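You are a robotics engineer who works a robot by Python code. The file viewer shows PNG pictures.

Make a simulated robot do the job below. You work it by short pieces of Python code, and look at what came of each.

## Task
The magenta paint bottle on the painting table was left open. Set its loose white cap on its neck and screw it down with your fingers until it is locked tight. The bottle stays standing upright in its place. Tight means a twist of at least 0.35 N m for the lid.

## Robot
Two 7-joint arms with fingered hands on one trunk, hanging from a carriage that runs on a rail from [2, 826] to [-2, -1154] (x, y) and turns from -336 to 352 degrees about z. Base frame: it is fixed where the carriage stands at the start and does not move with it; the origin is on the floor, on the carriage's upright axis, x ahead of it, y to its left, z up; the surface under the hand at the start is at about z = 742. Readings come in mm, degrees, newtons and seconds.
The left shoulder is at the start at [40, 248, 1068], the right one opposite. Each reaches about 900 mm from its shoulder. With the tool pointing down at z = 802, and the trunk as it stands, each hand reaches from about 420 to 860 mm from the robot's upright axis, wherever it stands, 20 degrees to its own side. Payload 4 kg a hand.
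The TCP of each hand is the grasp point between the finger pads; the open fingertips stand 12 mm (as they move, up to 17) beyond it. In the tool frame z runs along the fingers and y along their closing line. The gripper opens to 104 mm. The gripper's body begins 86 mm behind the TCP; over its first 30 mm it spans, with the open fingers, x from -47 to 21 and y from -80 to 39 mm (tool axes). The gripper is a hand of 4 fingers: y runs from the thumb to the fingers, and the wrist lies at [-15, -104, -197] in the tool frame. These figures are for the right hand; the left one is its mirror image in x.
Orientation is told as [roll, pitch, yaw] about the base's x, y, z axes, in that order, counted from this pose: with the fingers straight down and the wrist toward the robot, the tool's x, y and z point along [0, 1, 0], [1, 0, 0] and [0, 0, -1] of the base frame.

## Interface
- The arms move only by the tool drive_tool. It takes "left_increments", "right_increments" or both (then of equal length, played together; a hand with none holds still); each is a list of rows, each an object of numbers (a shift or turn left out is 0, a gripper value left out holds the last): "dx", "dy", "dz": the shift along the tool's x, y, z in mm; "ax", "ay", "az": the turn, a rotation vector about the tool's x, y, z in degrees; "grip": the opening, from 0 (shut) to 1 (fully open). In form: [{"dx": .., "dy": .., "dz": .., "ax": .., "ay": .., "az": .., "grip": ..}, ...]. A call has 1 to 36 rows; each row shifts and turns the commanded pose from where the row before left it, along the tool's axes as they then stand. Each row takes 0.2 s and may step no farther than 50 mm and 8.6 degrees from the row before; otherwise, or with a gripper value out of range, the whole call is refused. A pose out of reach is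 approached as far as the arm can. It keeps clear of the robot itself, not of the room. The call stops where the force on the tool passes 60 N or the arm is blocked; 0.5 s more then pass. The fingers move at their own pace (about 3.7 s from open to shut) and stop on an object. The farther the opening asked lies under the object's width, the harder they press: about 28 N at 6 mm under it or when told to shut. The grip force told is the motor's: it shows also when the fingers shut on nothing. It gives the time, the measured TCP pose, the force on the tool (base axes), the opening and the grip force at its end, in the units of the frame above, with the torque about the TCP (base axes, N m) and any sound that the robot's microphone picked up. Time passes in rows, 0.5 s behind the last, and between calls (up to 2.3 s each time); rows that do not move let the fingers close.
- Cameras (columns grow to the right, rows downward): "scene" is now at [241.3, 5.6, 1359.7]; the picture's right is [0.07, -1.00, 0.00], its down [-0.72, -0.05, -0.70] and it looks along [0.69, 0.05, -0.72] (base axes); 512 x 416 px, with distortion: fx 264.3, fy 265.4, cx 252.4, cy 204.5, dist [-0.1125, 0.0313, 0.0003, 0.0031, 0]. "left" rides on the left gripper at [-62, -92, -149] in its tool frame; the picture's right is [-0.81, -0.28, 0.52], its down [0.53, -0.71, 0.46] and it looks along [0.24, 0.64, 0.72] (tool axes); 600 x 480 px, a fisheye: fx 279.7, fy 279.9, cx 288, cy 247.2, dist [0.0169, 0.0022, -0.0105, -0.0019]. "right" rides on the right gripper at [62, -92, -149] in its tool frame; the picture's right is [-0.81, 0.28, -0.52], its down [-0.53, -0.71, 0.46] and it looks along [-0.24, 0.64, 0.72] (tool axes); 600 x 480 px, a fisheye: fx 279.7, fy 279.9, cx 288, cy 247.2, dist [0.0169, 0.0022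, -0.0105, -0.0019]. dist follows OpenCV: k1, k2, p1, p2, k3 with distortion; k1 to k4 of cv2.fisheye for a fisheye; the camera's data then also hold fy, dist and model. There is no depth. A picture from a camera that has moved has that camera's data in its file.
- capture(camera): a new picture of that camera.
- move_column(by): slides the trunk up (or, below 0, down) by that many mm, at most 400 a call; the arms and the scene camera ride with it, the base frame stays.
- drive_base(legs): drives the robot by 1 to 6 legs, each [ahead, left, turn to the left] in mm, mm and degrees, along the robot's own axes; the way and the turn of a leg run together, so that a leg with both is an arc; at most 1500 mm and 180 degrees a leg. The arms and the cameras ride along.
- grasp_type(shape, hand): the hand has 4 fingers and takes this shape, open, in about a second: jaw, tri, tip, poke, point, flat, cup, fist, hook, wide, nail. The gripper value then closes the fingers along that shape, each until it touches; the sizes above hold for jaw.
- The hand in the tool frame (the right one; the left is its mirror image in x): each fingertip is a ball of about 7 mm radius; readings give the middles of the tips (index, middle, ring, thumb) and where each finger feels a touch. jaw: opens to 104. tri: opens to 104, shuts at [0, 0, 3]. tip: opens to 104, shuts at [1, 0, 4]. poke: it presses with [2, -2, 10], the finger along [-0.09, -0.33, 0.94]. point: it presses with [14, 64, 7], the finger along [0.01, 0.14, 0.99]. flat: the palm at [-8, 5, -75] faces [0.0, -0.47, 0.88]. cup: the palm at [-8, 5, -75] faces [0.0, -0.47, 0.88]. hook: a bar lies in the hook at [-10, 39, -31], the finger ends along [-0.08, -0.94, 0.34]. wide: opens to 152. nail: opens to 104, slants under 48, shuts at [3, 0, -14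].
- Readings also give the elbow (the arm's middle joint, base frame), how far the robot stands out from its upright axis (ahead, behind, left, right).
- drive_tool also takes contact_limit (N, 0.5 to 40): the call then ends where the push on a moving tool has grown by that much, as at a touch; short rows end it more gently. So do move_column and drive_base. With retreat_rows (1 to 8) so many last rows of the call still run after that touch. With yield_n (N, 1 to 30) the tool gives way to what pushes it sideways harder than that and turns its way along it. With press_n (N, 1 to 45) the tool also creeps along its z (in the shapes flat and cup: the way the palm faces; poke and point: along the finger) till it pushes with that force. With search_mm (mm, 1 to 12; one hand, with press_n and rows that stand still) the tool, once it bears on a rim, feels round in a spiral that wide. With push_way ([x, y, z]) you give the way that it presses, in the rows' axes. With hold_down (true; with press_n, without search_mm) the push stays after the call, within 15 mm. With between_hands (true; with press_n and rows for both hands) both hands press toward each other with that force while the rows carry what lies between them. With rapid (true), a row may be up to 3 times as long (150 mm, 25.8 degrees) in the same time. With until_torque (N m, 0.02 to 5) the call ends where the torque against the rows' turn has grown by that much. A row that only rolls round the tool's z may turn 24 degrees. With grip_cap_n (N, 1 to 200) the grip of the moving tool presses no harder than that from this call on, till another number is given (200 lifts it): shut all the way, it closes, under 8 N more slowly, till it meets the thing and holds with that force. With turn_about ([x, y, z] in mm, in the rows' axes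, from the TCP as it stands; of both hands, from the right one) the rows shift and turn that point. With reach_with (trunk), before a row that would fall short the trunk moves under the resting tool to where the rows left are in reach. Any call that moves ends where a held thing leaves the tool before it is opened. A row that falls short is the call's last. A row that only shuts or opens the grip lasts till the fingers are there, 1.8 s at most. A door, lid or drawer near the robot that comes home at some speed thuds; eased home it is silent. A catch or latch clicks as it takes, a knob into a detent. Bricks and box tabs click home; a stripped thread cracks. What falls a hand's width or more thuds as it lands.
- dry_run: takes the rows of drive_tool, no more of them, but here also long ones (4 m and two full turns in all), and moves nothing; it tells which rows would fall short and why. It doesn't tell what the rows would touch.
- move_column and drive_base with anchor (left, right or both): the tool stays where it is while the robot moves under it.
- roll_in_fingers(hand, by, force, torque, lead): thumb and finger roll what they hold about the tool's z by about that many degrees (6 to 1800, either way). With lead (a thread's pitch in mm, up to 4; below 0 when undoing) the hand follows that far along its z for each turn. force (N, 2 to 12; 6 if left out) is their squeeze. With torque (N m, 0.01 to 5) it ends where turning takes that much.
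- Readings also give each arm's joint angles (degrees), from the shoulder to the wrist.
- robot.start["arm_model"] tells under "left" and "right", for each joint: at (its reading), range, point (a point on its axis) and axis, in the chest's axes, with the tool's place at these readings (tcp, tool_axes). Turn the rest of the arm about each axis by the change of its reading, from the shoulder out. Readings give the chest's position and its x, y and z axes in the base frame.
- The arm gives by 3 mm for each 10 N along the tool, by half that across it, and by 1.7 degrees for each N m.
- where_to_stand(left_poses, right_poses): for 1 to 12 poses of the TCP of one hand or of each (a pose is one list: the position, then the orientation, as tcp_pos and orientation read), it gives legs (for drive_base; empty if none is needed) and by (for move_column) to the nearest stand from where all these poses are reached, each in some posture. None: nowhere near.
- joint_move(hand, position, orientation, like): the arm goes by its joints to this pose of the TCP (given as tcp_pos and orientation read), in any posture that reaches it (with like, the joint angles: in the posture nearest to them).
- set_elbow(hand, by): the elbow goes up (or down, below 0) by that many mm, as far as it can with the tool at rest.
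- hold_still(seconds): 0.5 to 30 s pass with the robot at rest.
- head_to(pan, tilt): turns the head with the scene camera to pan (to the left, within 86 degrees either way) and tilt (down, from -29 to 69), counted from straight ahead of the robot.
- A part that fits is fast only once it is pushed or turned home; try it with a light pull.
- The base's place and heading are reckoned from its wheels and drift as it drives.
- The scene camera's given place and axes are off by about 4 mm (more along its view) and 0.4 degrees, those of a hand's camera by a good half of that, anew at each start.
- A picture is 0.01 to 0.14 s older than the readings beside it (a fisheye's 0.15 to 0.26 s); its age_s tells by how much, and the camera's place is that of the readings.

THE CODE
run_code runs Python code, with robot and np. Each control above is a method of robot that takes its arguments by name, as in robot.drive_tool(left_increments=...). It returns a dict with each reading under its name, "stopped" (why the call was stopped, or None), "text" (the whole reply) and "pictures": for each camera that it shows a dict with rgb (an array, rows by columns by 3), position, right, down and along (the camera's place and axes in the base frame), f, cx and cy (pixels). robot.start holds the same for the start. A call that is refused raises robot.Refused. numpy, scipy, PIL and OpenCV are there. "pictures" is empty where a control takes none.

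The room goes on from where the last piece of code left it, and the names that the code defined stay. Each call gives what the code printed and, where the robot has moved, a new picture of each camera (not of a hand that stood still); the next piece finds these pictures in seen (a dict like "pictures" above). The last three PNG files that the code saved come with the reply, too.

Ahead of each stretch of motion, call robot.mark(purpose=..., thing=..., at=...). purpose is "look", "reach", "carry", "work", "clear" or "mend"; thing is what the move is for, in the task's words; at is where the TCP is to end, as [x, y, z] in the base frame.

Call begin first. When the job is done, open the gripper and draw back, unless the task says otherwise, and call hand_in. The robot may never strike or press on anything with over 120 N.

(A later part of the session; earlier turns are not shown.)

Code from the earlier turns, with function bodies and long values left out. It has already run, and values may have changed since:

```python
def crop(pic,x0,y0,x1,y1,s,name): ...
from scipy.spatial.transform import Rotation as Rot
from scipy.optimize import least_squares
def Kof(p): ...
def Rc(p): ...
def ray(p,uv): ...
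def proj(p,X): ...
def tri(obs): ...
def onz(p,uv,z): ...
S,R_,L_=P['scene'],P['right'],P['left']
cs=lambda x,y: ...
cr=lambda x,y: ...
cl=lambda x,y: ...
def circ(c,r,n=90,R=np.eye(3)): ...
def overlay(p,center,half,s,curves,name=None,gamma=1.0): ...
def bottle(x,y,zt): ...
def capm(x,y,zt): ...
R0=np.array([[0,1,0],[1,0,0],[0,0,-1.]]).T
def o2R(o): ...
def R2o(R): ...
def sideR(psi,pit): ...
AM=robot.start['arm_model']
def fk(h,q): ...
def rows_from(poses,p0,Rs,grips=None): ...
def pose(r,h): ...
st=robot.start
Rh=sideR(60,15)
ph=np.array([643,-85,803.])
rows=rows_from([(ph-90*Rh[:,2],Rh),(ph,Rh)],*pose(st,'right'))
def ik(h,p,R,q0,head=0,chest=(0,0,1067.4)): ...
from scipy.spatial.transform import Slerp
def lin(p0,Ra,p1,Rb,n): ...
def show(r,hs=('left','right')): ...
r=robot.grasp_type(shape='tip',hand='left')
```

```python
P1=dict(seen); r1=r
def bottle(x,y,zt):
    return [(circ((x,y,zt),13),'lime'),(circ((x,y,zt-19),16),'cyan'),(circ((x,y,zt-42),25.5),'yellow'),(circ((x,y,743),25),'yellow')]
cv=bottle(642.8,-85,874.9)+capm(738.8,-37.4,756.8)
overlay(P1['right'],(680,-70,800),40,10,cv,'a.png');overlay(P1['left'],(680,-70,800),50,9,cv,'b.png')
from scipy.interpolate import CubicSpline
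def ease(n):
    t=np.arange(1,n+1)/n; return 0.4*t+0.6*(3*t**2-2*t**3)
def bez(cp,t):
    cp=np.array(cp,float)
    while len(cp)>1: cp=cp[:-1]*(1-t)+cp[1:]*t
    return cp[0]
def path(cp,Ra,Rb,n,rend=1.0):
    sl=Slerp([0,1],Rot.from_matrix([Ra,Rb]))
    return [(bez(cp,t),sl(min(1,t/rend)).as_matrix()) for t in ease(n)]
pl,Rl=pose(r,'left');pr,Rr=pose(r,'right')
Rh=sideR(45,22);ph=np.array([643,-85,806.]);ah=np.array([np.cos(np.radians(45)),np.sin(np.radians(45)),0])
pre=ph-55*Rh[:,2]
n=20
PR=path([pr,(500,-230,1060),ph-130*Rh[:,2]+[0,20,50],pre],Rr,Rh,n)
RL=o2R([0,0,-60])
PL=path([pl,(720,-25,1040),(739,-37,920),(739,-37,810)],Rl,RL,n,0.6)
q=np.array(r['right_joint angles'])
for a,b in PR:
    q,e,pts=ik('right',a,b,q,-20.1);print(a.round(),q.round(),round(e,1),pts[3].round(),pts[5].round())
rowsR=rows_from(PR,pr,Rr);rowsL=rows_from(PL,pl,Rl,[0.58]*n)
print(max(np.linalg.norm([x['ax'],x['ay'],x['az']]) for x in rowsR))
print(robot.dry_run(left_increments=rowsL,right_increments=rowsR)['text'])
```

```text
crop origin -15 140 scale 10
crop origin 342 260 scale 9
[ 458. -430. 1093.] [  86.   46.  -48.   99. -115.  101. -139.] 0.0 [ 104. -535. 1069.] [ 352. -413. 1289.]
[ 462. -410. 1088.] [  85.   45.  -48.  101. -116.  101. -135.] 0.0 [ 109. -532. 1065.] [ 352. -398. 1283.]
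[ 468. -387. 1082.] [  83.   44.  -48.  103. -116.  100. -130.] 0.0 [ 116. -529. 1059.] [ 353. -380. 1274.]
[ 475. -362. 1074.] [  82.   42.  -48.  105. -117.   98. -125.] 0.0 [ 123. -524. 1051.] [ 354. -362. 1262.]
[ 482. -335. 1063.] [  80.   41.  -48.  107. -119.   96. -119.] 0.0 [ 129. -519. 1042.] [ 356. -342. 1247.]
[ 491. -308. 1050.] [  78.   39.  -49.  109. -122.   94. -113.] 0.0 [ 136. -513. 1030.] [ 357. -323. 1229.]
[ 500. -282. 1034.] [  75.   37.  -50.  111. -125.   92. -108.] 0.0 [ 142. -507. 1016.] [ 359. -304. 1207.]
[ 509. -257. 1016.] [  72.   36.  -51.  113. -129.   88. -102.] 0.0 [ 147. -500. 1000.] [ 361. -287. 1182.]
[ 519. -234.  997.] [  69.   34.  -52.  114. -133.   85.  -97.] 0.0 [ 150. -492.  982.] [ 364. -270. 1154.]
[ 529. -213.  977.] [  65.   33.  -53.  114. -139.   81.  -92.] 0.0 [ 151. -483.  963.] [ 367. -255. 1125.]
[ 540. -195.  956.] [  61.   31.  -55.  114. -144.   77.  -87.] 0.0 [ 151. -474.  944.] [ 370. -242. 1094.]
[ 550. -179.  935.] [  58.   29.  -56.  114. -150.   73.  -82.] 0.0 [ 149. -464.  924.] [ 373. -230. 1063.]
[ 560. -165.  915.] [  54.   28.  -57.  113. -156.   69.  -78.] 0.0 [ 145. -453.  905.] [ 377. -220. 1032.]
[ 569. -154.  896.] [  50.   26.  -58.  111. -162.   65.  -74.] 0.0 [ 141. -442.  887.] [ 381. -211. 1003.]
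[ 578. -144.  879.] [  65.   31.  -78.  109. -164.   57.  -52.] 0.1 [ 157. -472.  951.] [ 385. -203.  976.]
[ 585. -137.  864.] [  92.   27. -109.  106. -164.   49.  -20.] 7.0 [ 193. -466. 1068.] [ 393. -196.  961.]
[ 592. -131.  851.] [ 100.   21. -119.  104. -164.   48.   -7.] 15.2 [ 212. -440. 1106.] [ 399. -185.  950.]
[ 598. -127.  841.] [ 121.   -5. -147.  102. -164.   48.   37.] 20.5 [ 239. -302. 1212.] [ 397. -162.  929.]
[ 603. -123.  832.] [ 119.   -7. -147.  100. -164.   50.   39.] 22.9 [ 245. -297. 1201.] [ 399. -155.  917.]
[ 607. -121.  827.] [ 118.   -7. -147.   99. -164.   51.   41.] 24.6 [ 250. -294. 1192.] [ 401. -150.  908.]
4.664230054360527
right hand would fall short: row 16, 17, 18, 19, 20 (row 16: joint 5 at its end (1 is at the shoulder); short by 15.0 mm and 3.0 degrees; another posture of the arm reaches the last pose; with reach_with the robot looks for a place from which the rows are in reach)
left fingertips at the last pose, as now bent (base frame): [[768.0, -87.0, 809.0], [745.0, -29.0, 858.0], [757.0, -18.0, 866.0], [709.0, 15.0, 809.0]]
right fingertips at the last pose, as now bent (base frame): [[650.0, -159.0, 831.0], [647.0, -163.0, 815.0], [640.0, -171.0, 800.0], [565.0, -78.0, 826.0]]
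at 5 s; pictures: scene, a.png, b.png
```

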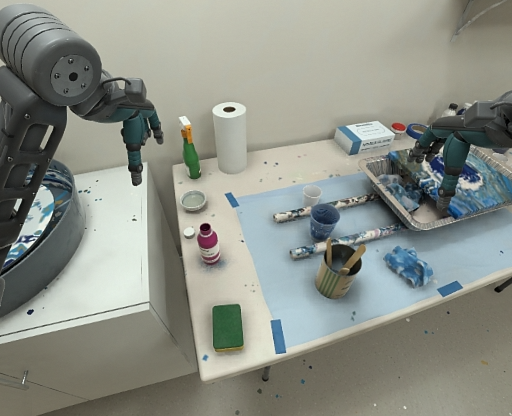

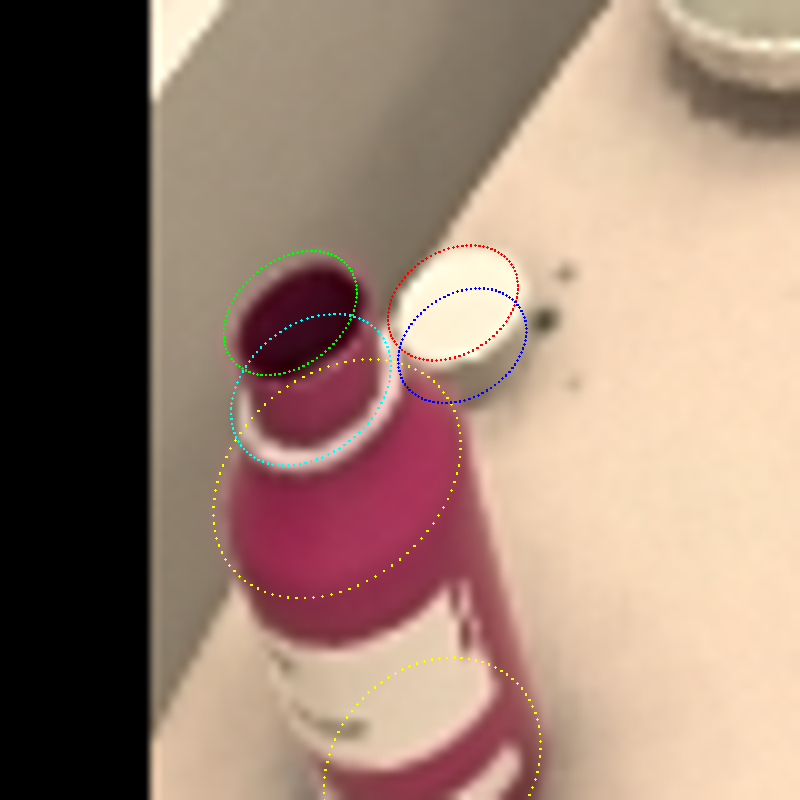

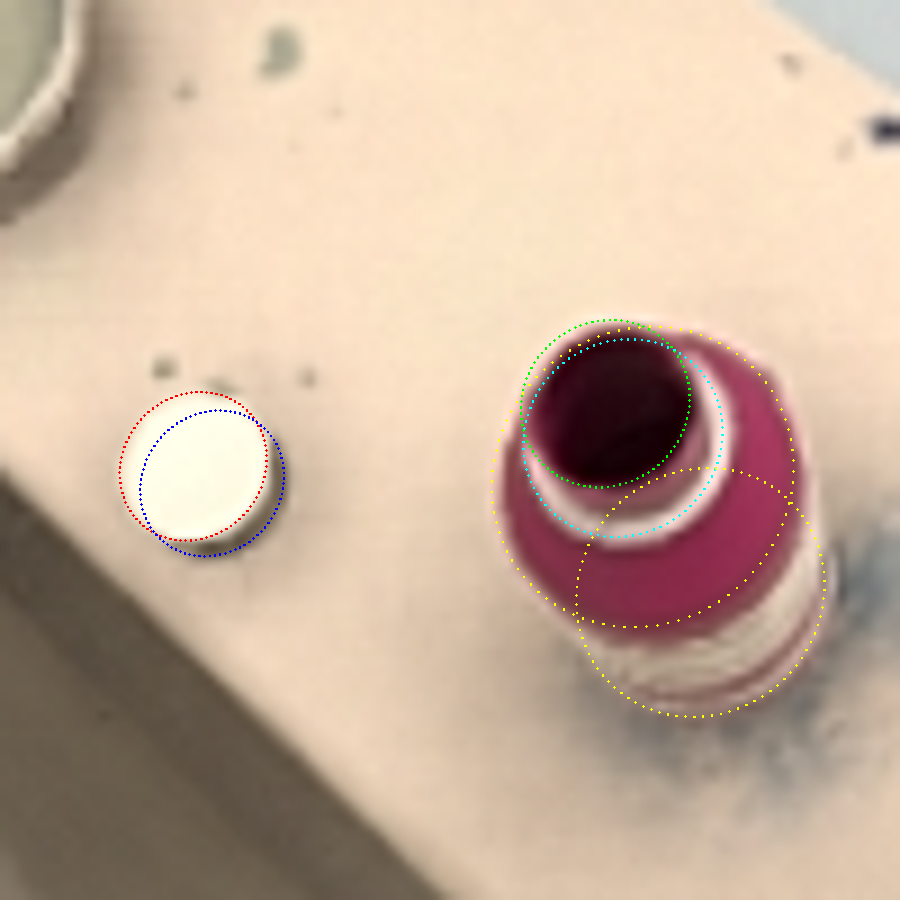

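```python
def segd(a,b,p):
    t=np.clip((p-a)@(b-a)/((b-a)@(b-a)),0,1);return np.linalg.norm(a+t*(b-a)-p)
obs=[np.array(x,float) for x in ((440,-348,877),(524,-354,868),(473,-330,840),(438,-345,840))]
ph=np.array([641.5,-85.5,806.])
def planR(psi,pit,n=20):
    Rh=sideR(psi,pit)
    pre=ph-35*Rh[:,2]+[0,0,15]
    return Rh,path([pr,(520,-200,1060),ph-80*Rh[:,2]+[0,0,90],pre],pr_R,Rh,n)
pr_R=Rr
for psi,pit in ((55,10),(60,10),(60,15),(65,15),(65,10),(70,15),(70,20),(75,20)):
    Rh,PR=planR(psi,pit);PRf=PR+lin(PR[-1][0],Rh,ph,Rh,3)
    q=np.array(r['right_joint angles']);Q=[];md=1e9
    for a,b in PRf:
        q,e,pts=ik('right',a,b,q,-20.1);Q.append(q);md=min(md,min(segd(pts[3],pts[5],o) for o in obs))
    Q=np.array(Q)
    print(psi,pit,'q5min',Q[:,4].min().round(),'maxstep',np.abs(np.diff(Q,axis=0)).max().round(),q.round(),pts[3].round(),pts[5].round(),'clear',round(md))
    print('   ',robot.dry_run(right_increments=rows_from(PRf,pr,Rr))['text'].split('\n')[0])
```

```text
55 10 q5min -164.0 maxstep 6.0 [  24.   -0.  -37.   82. -164.   20.  -98.] [ 106. -282.  782.] [ 443. -187.  826.] clear 118
    every row is in reach
60 10 q5min -158.0 maxstep 6.0 [  33.    8.  -48.   80. -158.   16.  -89.] [ 126. -336.  806.] [ 453. -204.  825.] clear 99
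    every row is in reach
60 15 q5min -160.0 maxstep 6.0 [  35.    9.  -49.   82. -160.   21.  -87.] [ 132. -343.  813.] [ 454. -202.  843.] clear 103
    every row is in reach
65 15 q5min -142.0 maxstep 6.0 [  39.   11.  -52.   79. -142.   19. -101.] [ 142. -358.  827.] [ 465. -217.  843.] clear 84
    every row is in reach
65 10 q5min -139.0 maxstep 7.0 [  38.   11.  -53.   77. -137.   12. -103.] [ 139. -358.  825.] [ 464. -220.  826.] clear 80
    every row is in reach
70 15 q5min -131.0 maxstep 6.0 [  42.   12.  -54.   76. -120.   17. -120.] [ 151. -368.  839.] [ 477. -232.  843.] clear 66
    every row is in reach
70 20 q5min -132.0 maxstep 6.0 [  43.   12.  -53.   77. -128.   23. -115.] [ 154. -368.  842.] [ 478. -229.  859.] clear 71
    every row is in reach
75 20 q5min -126.0 maxstep 6.0 [  43.   11.  -51.   74. -111.   26. -134.] [ 160. -363.  845.] [ 491. -242.  859.] clear 56
    every row is in reach
at 10 s; pictures: scene
```

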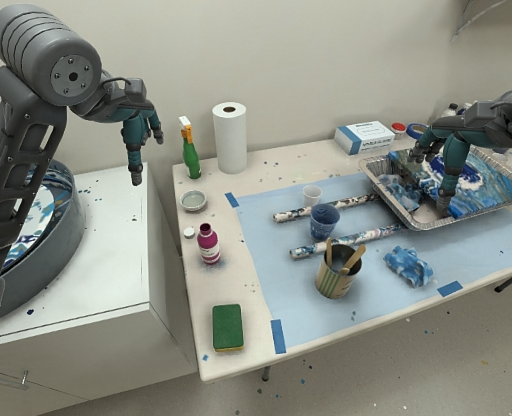

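```python
Rh,PR=planR(59,14,22)
PL=path([pl,(720,-25,1040),(738.5,-38,920),(738.5,-38,800)],Rl,RL,22,0.6)
rowsR=rows_from(PR,pr,Rr);rowsL=rows_from(PL,pl,Rl,[0.52]*22)
d=robot.dry_run(left_increments=rowsL,right_increments=rowsR)['text'];print(d)
if d.startswith('every row'):
    robot.mark(purpose='reach',thing='white cap (left hand) and magenta paint bottle (right hand)',at=[738.5,-38,759])
    r=robot.drive_tool(left_increments=rowsL,right_increments=rowsR)
    show(r)
    cmdL=PL[-1];cmdR=PR[-1];print(cmdL[0],cmdR[0],R2o(cmdR[1]))
```

```text
every row is in reach
left fingertips at the last pose, as now bent (base frame): [[767.0, -88.0, 799.0], [744.0, -30.0, 848.0], [757.0, -19.0, 856.0], [708.0, 14.0, 799.0]]
right fingertips at the last pose, as now bent (base frame): [[675.0, -141.0, 834.0], [674.0, -144.0, 817.0], [670.0, -151.0, 802.0], [573.0, -83.0, 828.0]]
stopped: None clock 16.9
clock: 16.9
left_tcp_pos: [738.9, -38.0, 801.3]
left_orientation: [-0.2, -0.1, -60.0]
left_force: [-0.2, 0.4, -0.5]
left_moment: [0.01, -0.01, 0.03]
left_width: 54.2
left_grip_force: 0.1
left_shape: tip
left_fingertips: [[0.2, 32.9, 3.4], [9.9, -3.1, -47.7], [24.7, -6.8, -55.7], [0.2, -34.7, 3.0]]
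left_joint angles: [58.4, 29.3, -41.5, 65.5, 64.3, -69.0, -21.2]
left_elbow: [420.2, 262.7, 934.3]
right_tcp_pos: [622.3, -114.8, 828.6]
right_orientation: [75.9, -0.1, -31.1]
right_force: [-0.7, 0.2, 0.0]
right_moment: [-0.01, 0.01, 0.03]
right_width: 103.6
right_grip_force: 0.0
right_shape: jaw
right_fingertips: [[6.1, 58.2, 3.3], [-11.1, 59.7, 4.0], [-27.5, 59.1, 0.3], [0.0, -58.9, 2.0]]
right_joint angles: [33.4, 14.7, -47.6, 89.8, -159.6, 24.0, -84.9]
right_elbow: [112.4, -370.1, 811.9]
left joints allow a turn about the tool's z of: [40.0, -130.0]
right joints allow a turn about the tool's z of: [160.0, -120.0]
trunk travel left (down, up): [-350.0, 413.0]
robot x, y, heading: [-1.7, -0.2, -20.1]
stands out: [762.0, 94.0, 469.0, 387.0]
chest position: [-0.6, -0.9, 1067.3]
chest axes: [[0.9391, -0.3436, 0.0001], [0.3436, 0.9391, -0.0001], [0.0, 0.0001, 1.0]]
head pan, tilt: [3.9, 45.9]
[738.5 -38.  800. ] [ 624.01 -114.61  829.47] [ 76.   0. -31.]
at 17 s; pictures: scene, right, left
```

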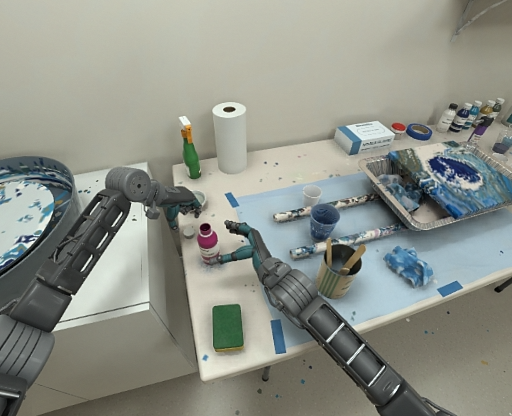

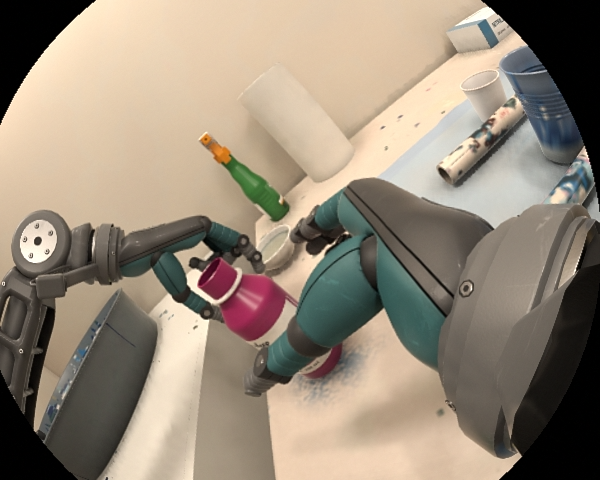

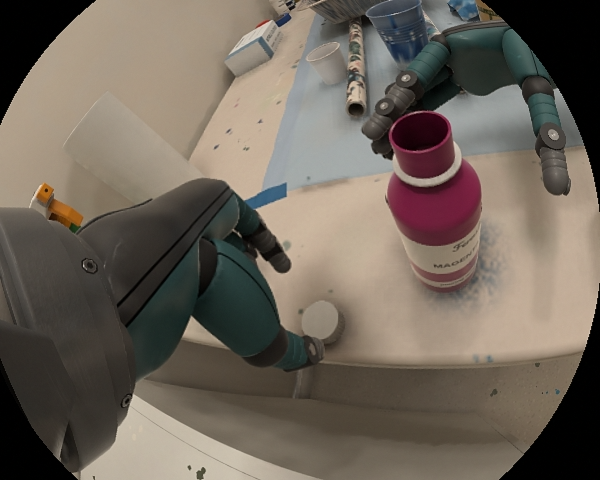

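```python
P2=dict(seen);r2=r
cv=bottle(641.5,-85.5,873.5)+capm(738.5,-38,756.5)
overlay(P2['left'],(738.5,-38,752),40,11,cv,'a.png',0.7);overlay(P2['left'],(641,-85,840),100,5,cv,'b.png',0.8);overlay(P2['right'],(641,-85,820),90,5,cv,'c.png')
```

```text
crop origin 280 280 scale 11
crop origin 332 79 scale 5
crop origin 171 223 scale 5
at 17 s; pictures: a.png, b.png, c.png
```

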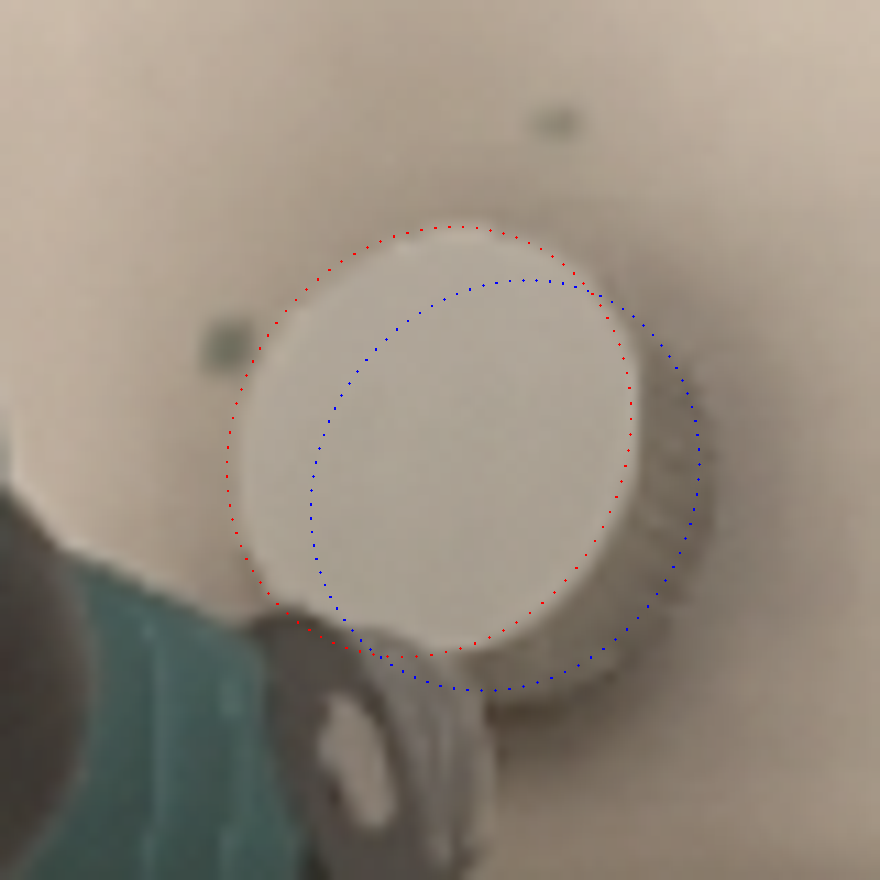

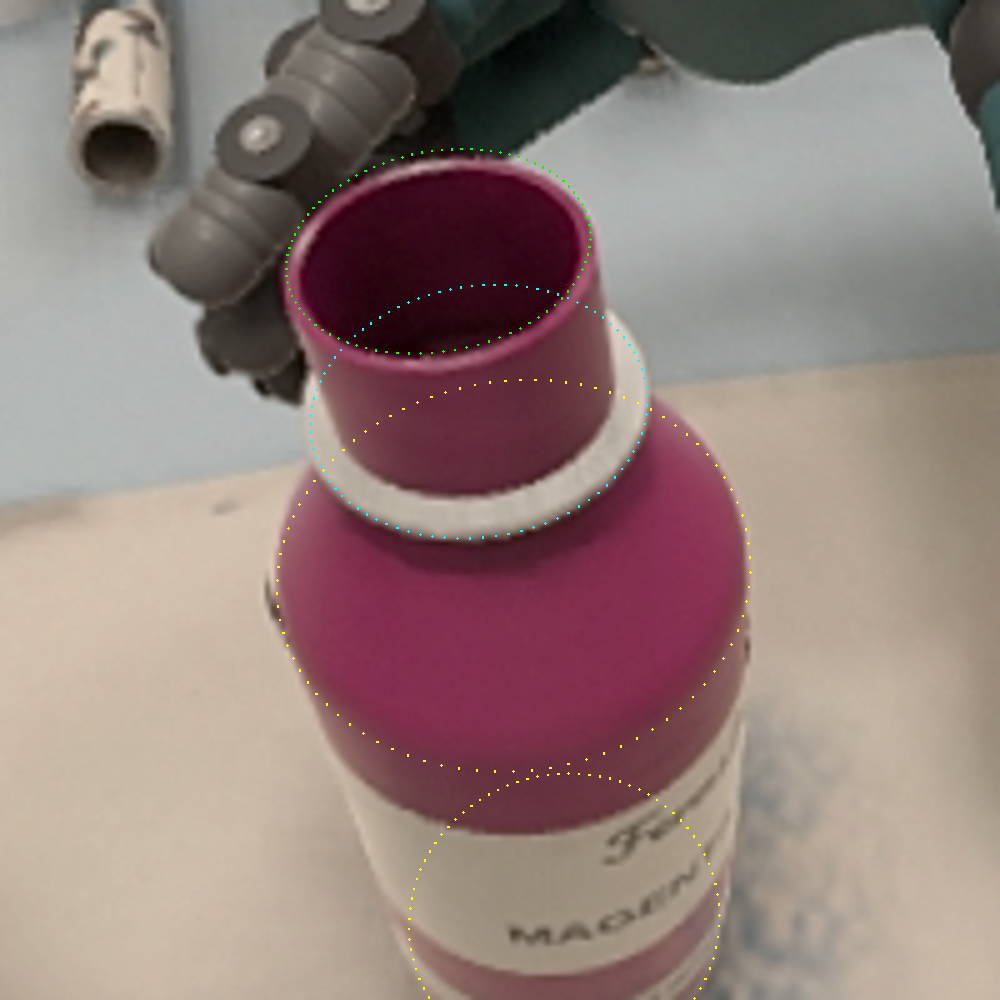

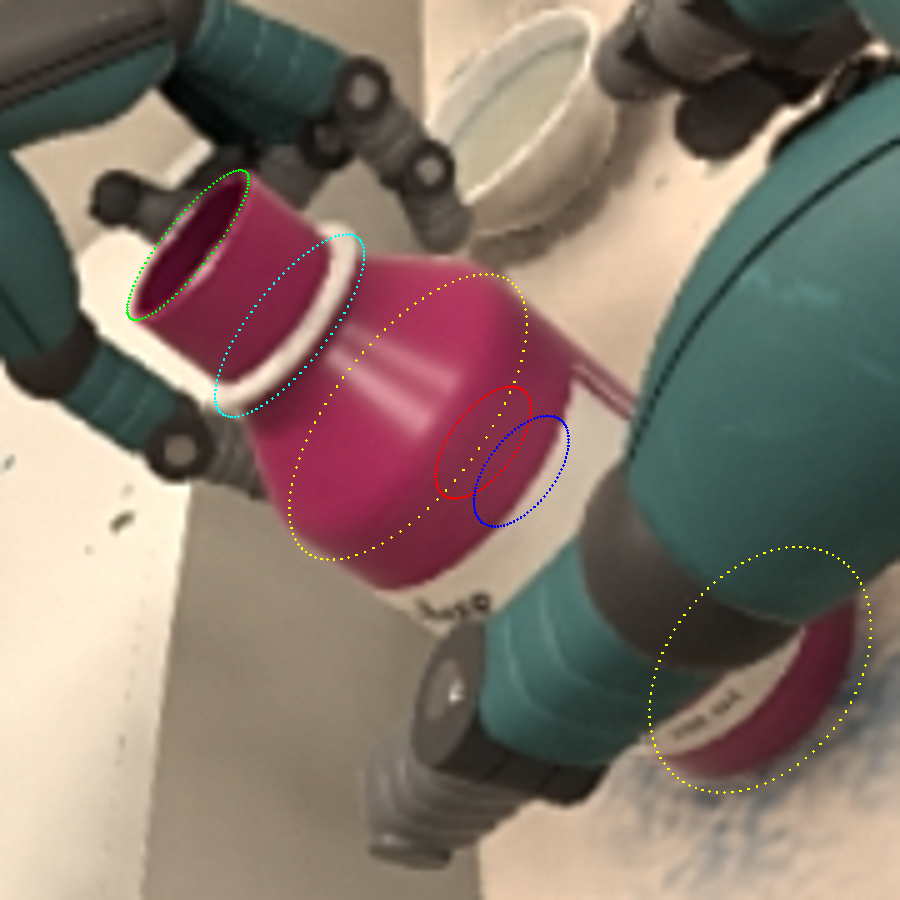

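```python
pl,Rl=pose(r,'left');pr,Rr=pose(r,'right')
plm=(pl+cmdL[0])/2; prm=(pr*2+cmdR[0])/3
gL=np.array([738.1,-38.4,754.3]);ph=np.array([640.5,-87.0,806.])
n=8
PL=lin(plm,RL,gL,RL,n);PR=path([prm,ph-15*Rh[:,2],ph],Rh,Rh,n)
robot.mark(purpose='reach',thing='white cap (left hand) and magenta paint bottle (right hand)',at=gL.tolist())
r=robot.drive_tool(left_increments=rows_from(PL,plm,RL,[0.44]*n),right_increments=rows_from(PR,prm,Rh,[0.64]*n),contact_limit=4)
show(r);cmdL=PL[-1];cmdR=PR[-1]
```

```text
stopped: None clock 19.3
clock: 19.3
left_tcp_pos: [737.5, -40.1, 755.7]
left_orientation: [-0.2, -0.1, -60.0]
left_force: [0.5, -0.7, 0.4]
left_moment: [-0.02, 0.0, 0.0]
left_width: 46.6
left_grip_force: 0.0
left_shape: tip
left_fingertips: [[-0.4, 30.3, 4.2], [9.9, -3.1, -47.7], [25.0, -6.7, -55.4], [0.4, -30.4, 3.4]]
left_joint angles: [55.1, 28.2, -41.8, 63.1, 63.5, -64.7, -23.6]
left_elbow: [410.1, 255.1, 918.1]
right_tcp_pos: [640.8, -88.2, 806.0]
right_orientation: [75.9, -0.1, -31.1]
right_force: [0.5, -0.9, -0.3]
right_moment: [-0.01, 0.01, 0.01]
right_width: 66.2
right_grip_force: 0.0
right_shape: jaw
right_fingertips: [[5.5, 40.2, 4.0], [-10.7, 40.5, 4.5], [-26.9, 40.6, -0.2], [0.5, -40.3, 3.2]]
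right_joint angles: [32.3, 7.4, -46.1, 82.0, -160.8, 21.3, -89.9]
right_elbow: [127.9, -331.5, 804.5]
left joints allow a turn about the tool's z of: [40.0, -130.0]
right joints allow a turn about the tool's z of: [140.0, -90.0]
trunk travel left (down, up): [-350.0, 413.0]
robot x, y, heading: [-1.7, -0.2, -20.1]
stands out: [761.0, 94.0, 463.0, 345.0]
chest position: [-0.7, -0.9, 1067.2]
chest axes: [[0.9391, -0.3436, 0.0], [0.3436, 0.9391, -0.0001], [0.0001, 0.0001, 1.0]]
head pan, tilt: [3.9, 45.9]
at 19 s; pictures: scene, right, left
```

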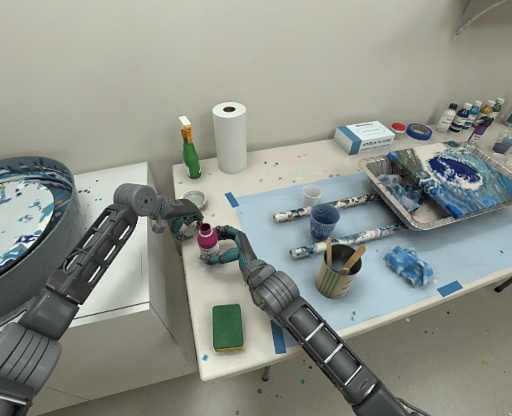

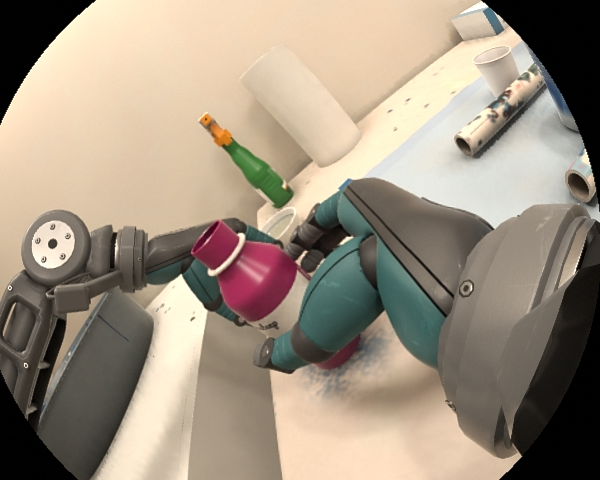

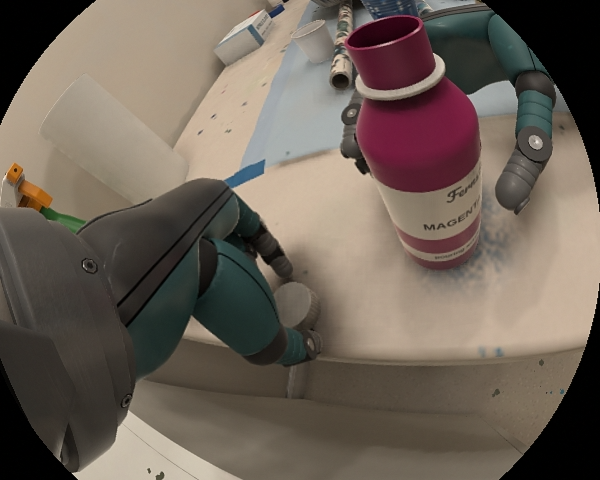

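```python
P3=dict(seen);r3=r
def tips(r,h):
    p,R=pose(r,h);return p+np.array(r[h+'_fingertips'])@R.T
def ball(p,c,rad=7):
    d=c-p['position'];d/=np.linalg.norm(d);a=np.cross(d,[0,0,1]);a/=np.linalg.norm(a);return circ(c,rad,40,np.array([a,np.cross(d,a),d]).T)
cv=bottle(641.5,-85.3,872.5)+capm(738.0,-38.3,756.3)
T=tips(r,'left');TR=tips(r,'right');print(T,TR)
for h in ('left','right'):
    p,R=pose(r,h);print(R.T@(P3[h]['position']-p))
overlay(P3['left'],(738.5,-38,752),65,7,cv+[(ball(P3['left'],T[i]),'lime') for i in (0,3)],'a.png',0.6)
overlay(P3['left'],(641,-85,830),135,4,cv+[(ball(P3['left'],t),'white') for t in TR],'b.png',0.8);overlay(P3['right'],(641,-85,820),95,5,cv+[(ball(P3['right'],t),'white') for t in TR],'c.png')
```

```text
[[752.29 -66.55 751.55]
 [744.63 -32.31 803.36]
 [755.92 -21.62 811.  ]
 [722.64 -13.58 752.25]] [[ 677.91 -104.49  810.43]
 [ 676.4  -107.62  794.6 ]
 [ 672.12 -114.97  780.03]
 [ 607.96  -64.62  805.64]]
[ -62.08  -92.32 -149.55]
[  61.72  -92.72 -148.17]
crop origin 226 239 scale 7
crop origin 283 -9 scale 4
crop origin 173 194 scale 5
at 19 s; pictures: a.png, b.png, c.png
```

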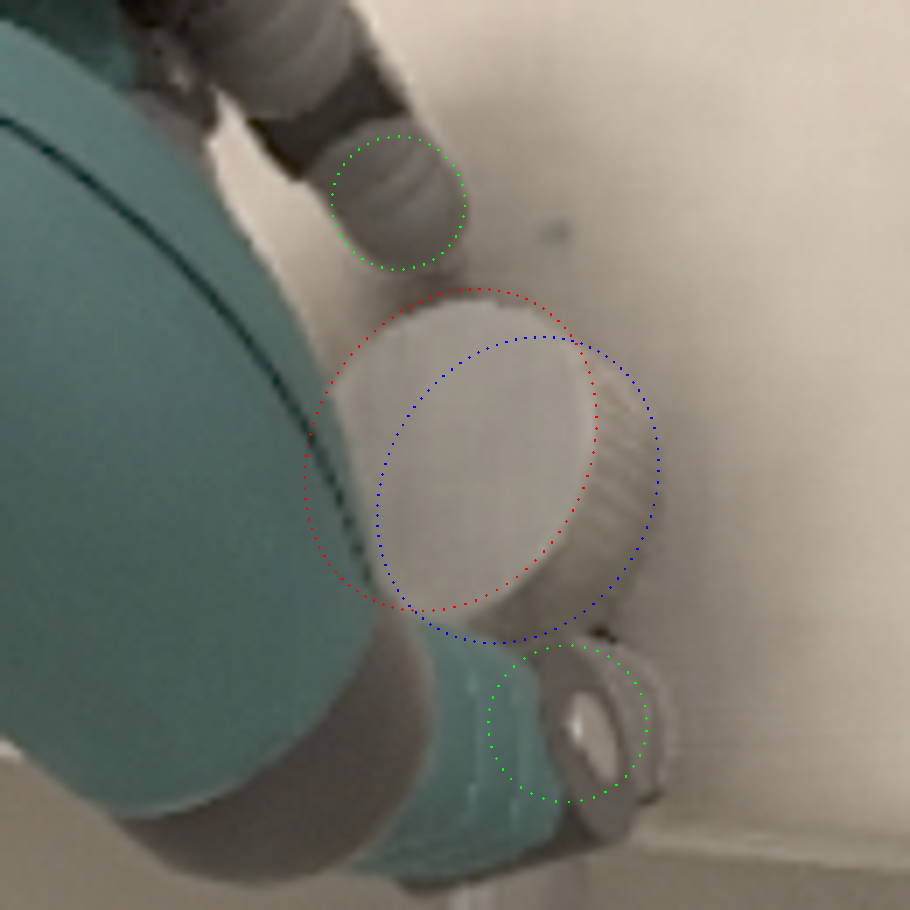

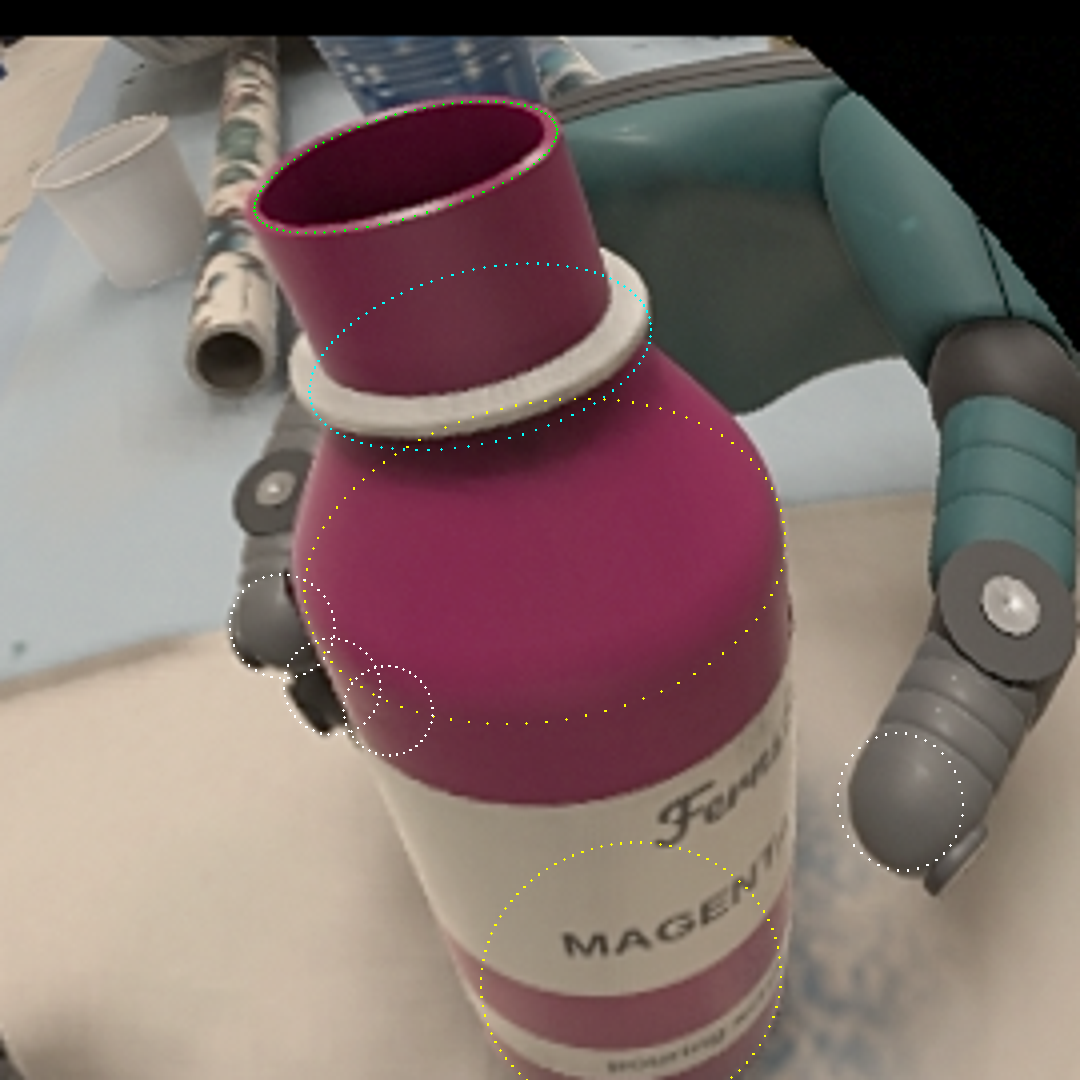

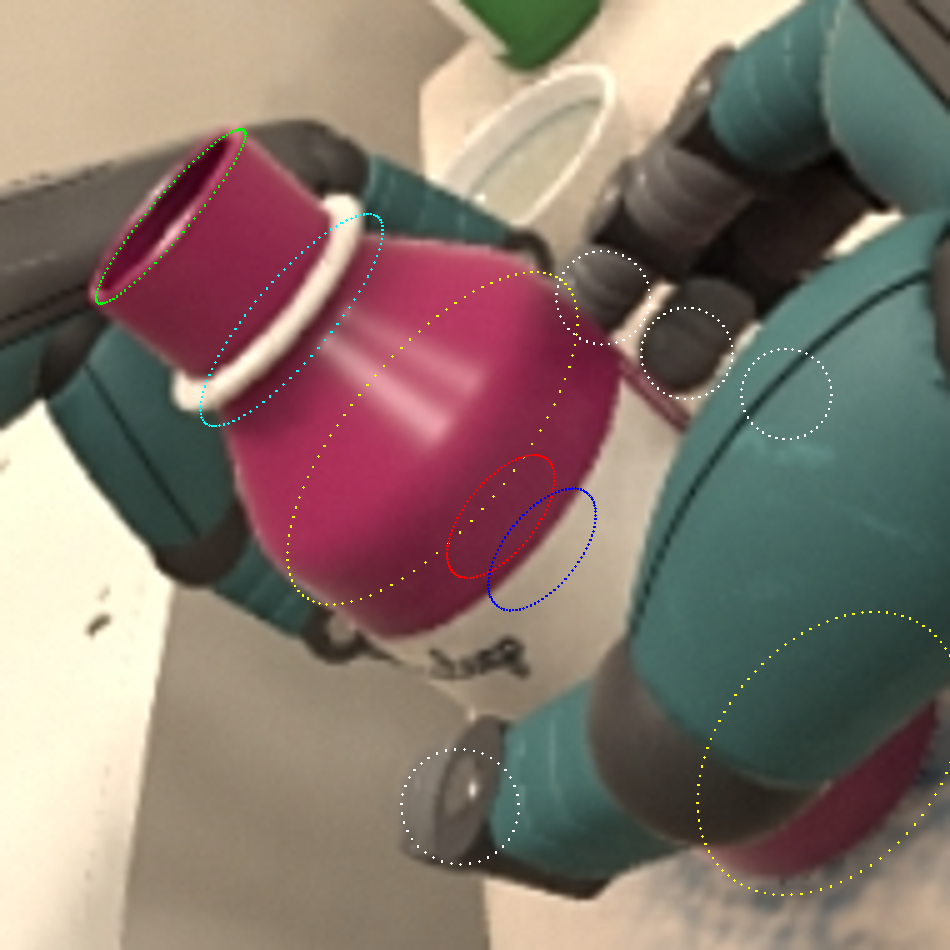

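```python
robot.mark(purpose='reach',thing='white cap (left hand) and magenta paint bottle (right hand)',at=[737.6,-38,754.7])
r=robot.drive_tool(left_increments=[dict(dx=1.2,dy=-1.8,dz=1.0,grip=0.40),dict(grip=0),{},{}],right_increments=[dict(grip=0.6),dict(grip=0),{},{}],grip_cap_n=16)
show(r)
```

```text
stopped: None clock 21.5
clock: 21.5
left_tcp_pos: [738.4, -36.1, 754.7]
left_orientation: [-0.2, -0.1, -60.0]
left_force: [-0.2, 0.7, 0.3]
left_mean force: [0.06, -0.32, 0.01]
left_moment: [-0.02, -0.02, 0.02]
left_width: 27.3
left_grip_force: 15.9
left_shape: tip
left_fingertips: [[0.6, 19.6, 4.0], [9.2, -2.8, -58.2], [25.3, -4.6, -64.5], [0.0, -19.6, 3.1]]
left_touch: [[0.9, 16.3, 3.1], -, -, [1.1, -14.9, 1.7]]
left_joint angles: [55.0, 28.4, -41.7, 63.0, 63.7, -64.6, -23.9]
left_elbow: [410.4, 259.9, 917.4]
right_tcp_pos: [640.9, -88.0, 806.1]
right_orientation: [76.0, -0.2, -31.0]
right_force: [0.9, 0.6, 0.9]
right_mean force: [0.01, -0.02, -0.13]
right_moment: [-0.01, -0.01, 0.02]
right_width: 42.6
right_grip_force: 16.0
right_shape: jaw
right_fingertips: [[6.4, 28.2, 3.5], [-10.6, 28.8, 4.1], [-27.5, 27.0, -0.4], [1.3, -31.5, 2.7]]
right_touch: [[5.9, 24.7, 4.1], [-11.4, 23.9, 3.3], [-26.7, 22.1, 1.6], [1.3, -25.6, 2.3]]
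right_joint angles: [32.3, 7.4, -46.1, 82.0, -160.9, 21.3, -89.9]
right_elbow: [127.9, -331.5, 804.5]
left joints allow a turn about the tool's z of: [40.0, -130.0]
right joints allow a turn about the tool's z of: [140.0, -90.0]
trunk travel left (down, up): [-350.0, 413.0]
robot x, y, heading: [-1.7, -0.2, -20.1]
stands out: [761.0, 94.0, 464.0, 345.0]
chest position: [-0.6, -0.8, 1067.2]
chest axes: [[0.9391, -0.3436, 0.0], [0.3436, 0.9391, 0.0], [-0.0001, 0.0, 1.0]]
head pan, tilt: [3.9, 45.9]
at 22 s; pictures: scene, right, left
```

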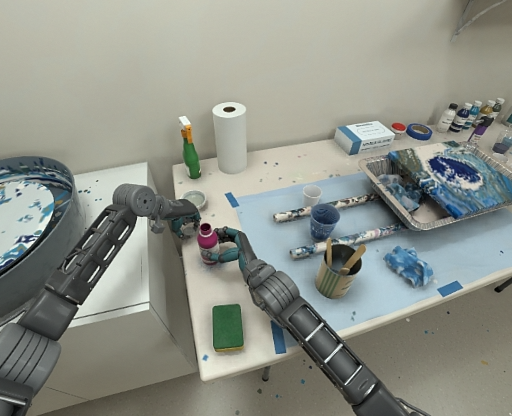

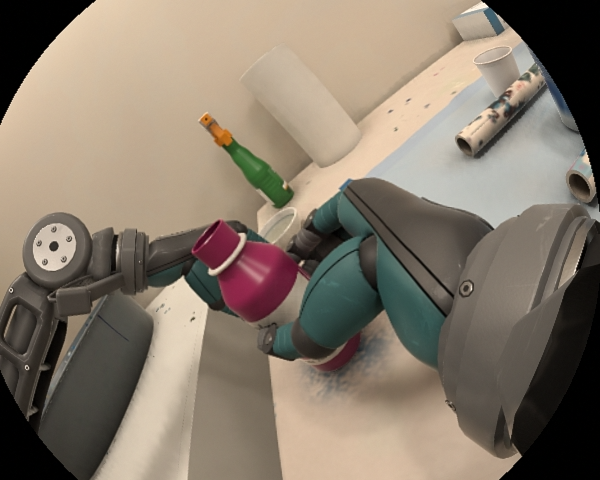

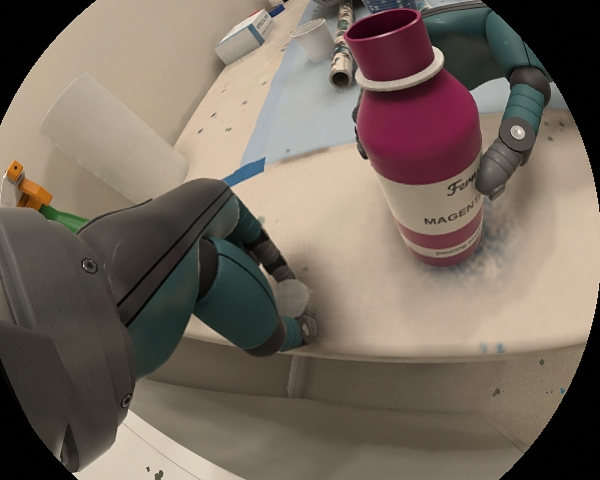

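```python
P4=dict(seen);r4=r
def bottle(x,y,zt):
    return [(circ((x,y,zt),13.4),'lime'),(circ((x,y,zt-15.5),16.3),'cyan'),(circ((x,y,zt-40),25.3),'yellow'),(circ((x,y,744),24.5),'yellow')]
def capm(x,y,zt,R=np.eye(3)): return [(circ((x,y,zt),15.8,90,R),'red'),(circ(np.array((x,y,zt))-13.8*R[:,2],15.8,90,R),'blue')]
cv=bottle(642,-85.3,872.7)+capm(738.5,-36.5,756.3)
T=tips(r,'left');TR=tips(r,'right')
overlay(P4['left'],(738.5,-38,752),55,8,cv+[(ball(P4['left'],T[i]),'lime') for i in (0,3)],'a.png',0.6)
overlay(P4['left'],(641,-85,815),140,4,cv,'b.png',0.8);overlay(P4['right'],(641,-85,820),95,5,cv[:4],'c.png')
```

```text
crop origin 236 245 scale 8
crop origin 284 4 scale 4
crop origin 173 194 scale 5
at 22 s; pictures: a.png, b.png, c.png
```

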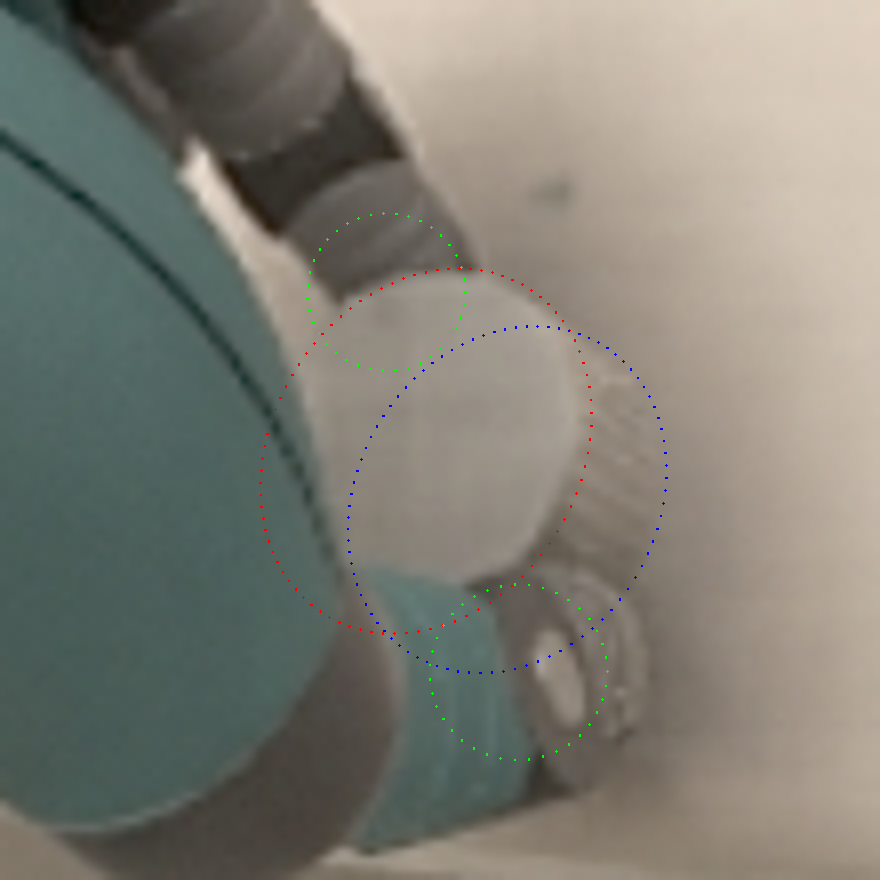

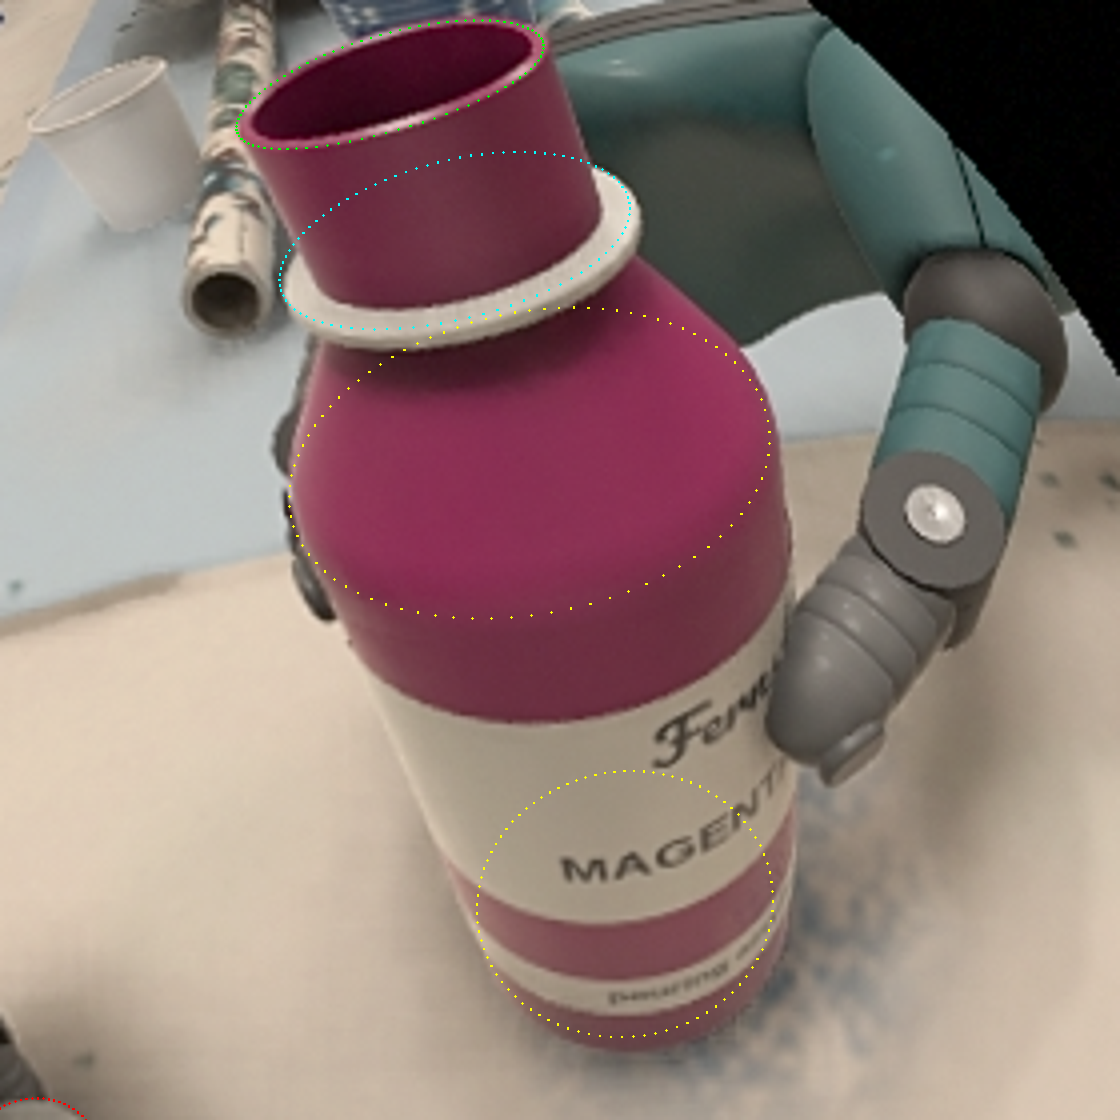

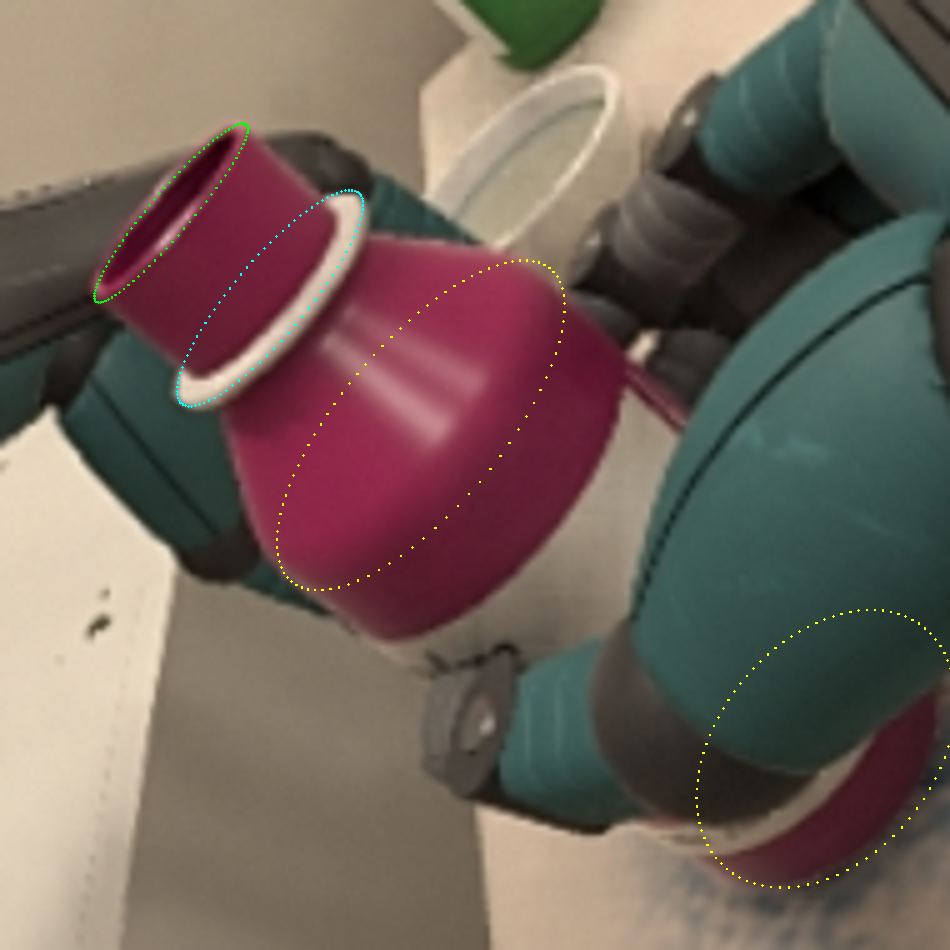

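```python
pl=np.array([738.2,-37.0,754.7]);RL2=o2R([0.1,0.15,-35])
tgt=np.array([641.6,-85.5,895.])
PL=path([pl,(738,-37,900),(685,-64,935),tgt],RL,RL2,14)
print(np.array([p for p,_ in PL]).round())
robot.mark(purpose='carry',thing='white cap',at=[641.6,-85.5,878])
r=robot.drive_tool(left_increments=rows_from(PL,pl,RL))
show(r)
```

```text
[[738. -37. 771.]
 [737. -38. 791.]
 [734. -39. 815.]
 [730. -41. 839.]
 [724. -44. 861.]
 [716. -48. 880.]
 [706. -53. 894.]
 [695. -59. 904.]
 [684. -64. 909.]
 [673. -70. 910.]
 [662. -75. 908.]
 [654. -80. 904.]
 [646. -83. 899.]
 [642. -86. 895.]]
stopped: None clock 24.7
clock: 24.7
left_tcp_pos: [641.8, -84.7, 893.5]
left_orientation: [-0.1, -0.1, -35.2]
left_force: [-0.9, -0.4, -0.3]
left_moment: [0.02, -0.01, 0.04]
left_width: 27.2
left_grip_force: 15.8
left_shape: tip
left_fingertips: [[0.6, 19.6, 4.0], [9.0, -2.2, -58.2], [25.0, -3.7, -65.5], [-0.4, -20.0, 1.7]]
left_touch: [[1.2, 16.1, 2.6], -, -, [0.8, -14.6, 1.8]]
left_joint angles: [59.6, 31.4, -45.1, 95.6, 45.3, -85.2, 28.4]
left_elbow: [417.3, 272.1, 940.1]
right_tcp_pos: [640.8, -88.0, 806.2]
right_orientation: [76.0, -0.2, -31.1]
right_force: [0.7, 0.2, 0.7]
right_moment: [-0.04, -0.02, 0.02]
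right_width: 42.4
right_grip_force: 16.1
right_shape: jaw
right_fingertips: [[6.4, 28.2, 3.5], [-10.6, 28.8, 4.1], [-27.5, 27.0, -0.4], [-0.5, -30.8, 3.3]]
right_touch: [[5.8, 22.1, 4.3], [-11.0, 23.9, 2.4], [-26.5, 22.2, 1.7], [-0.2, -26.1, 2.6]]
right_joint angles: [32.3, 7.4, -46.0, 82.1, -160.9, 21.4, -89.9]
right_elbow: [127.9, -331.5, 804.5]
left joints allow a turn about the tool's z of: [120.0, -140.0]
trunk travel left (down, up): [-350.0, 413.0]
robot x, y, heading: [-1.7, -0.2, -20.1]
stands out: [690.0, 94.0, 481.0, 345.0]
chest position: [-0.7, -0.8, 1067.0]
chest axes: [[0.9391, -0.3436, 0.0], [0.3436, 0.9391, 0.0001], [0.0, -0.0001, 1.0]]
head pan, tilt: [3.9, 45.9]
at 25 s; pictures: scene, left
```

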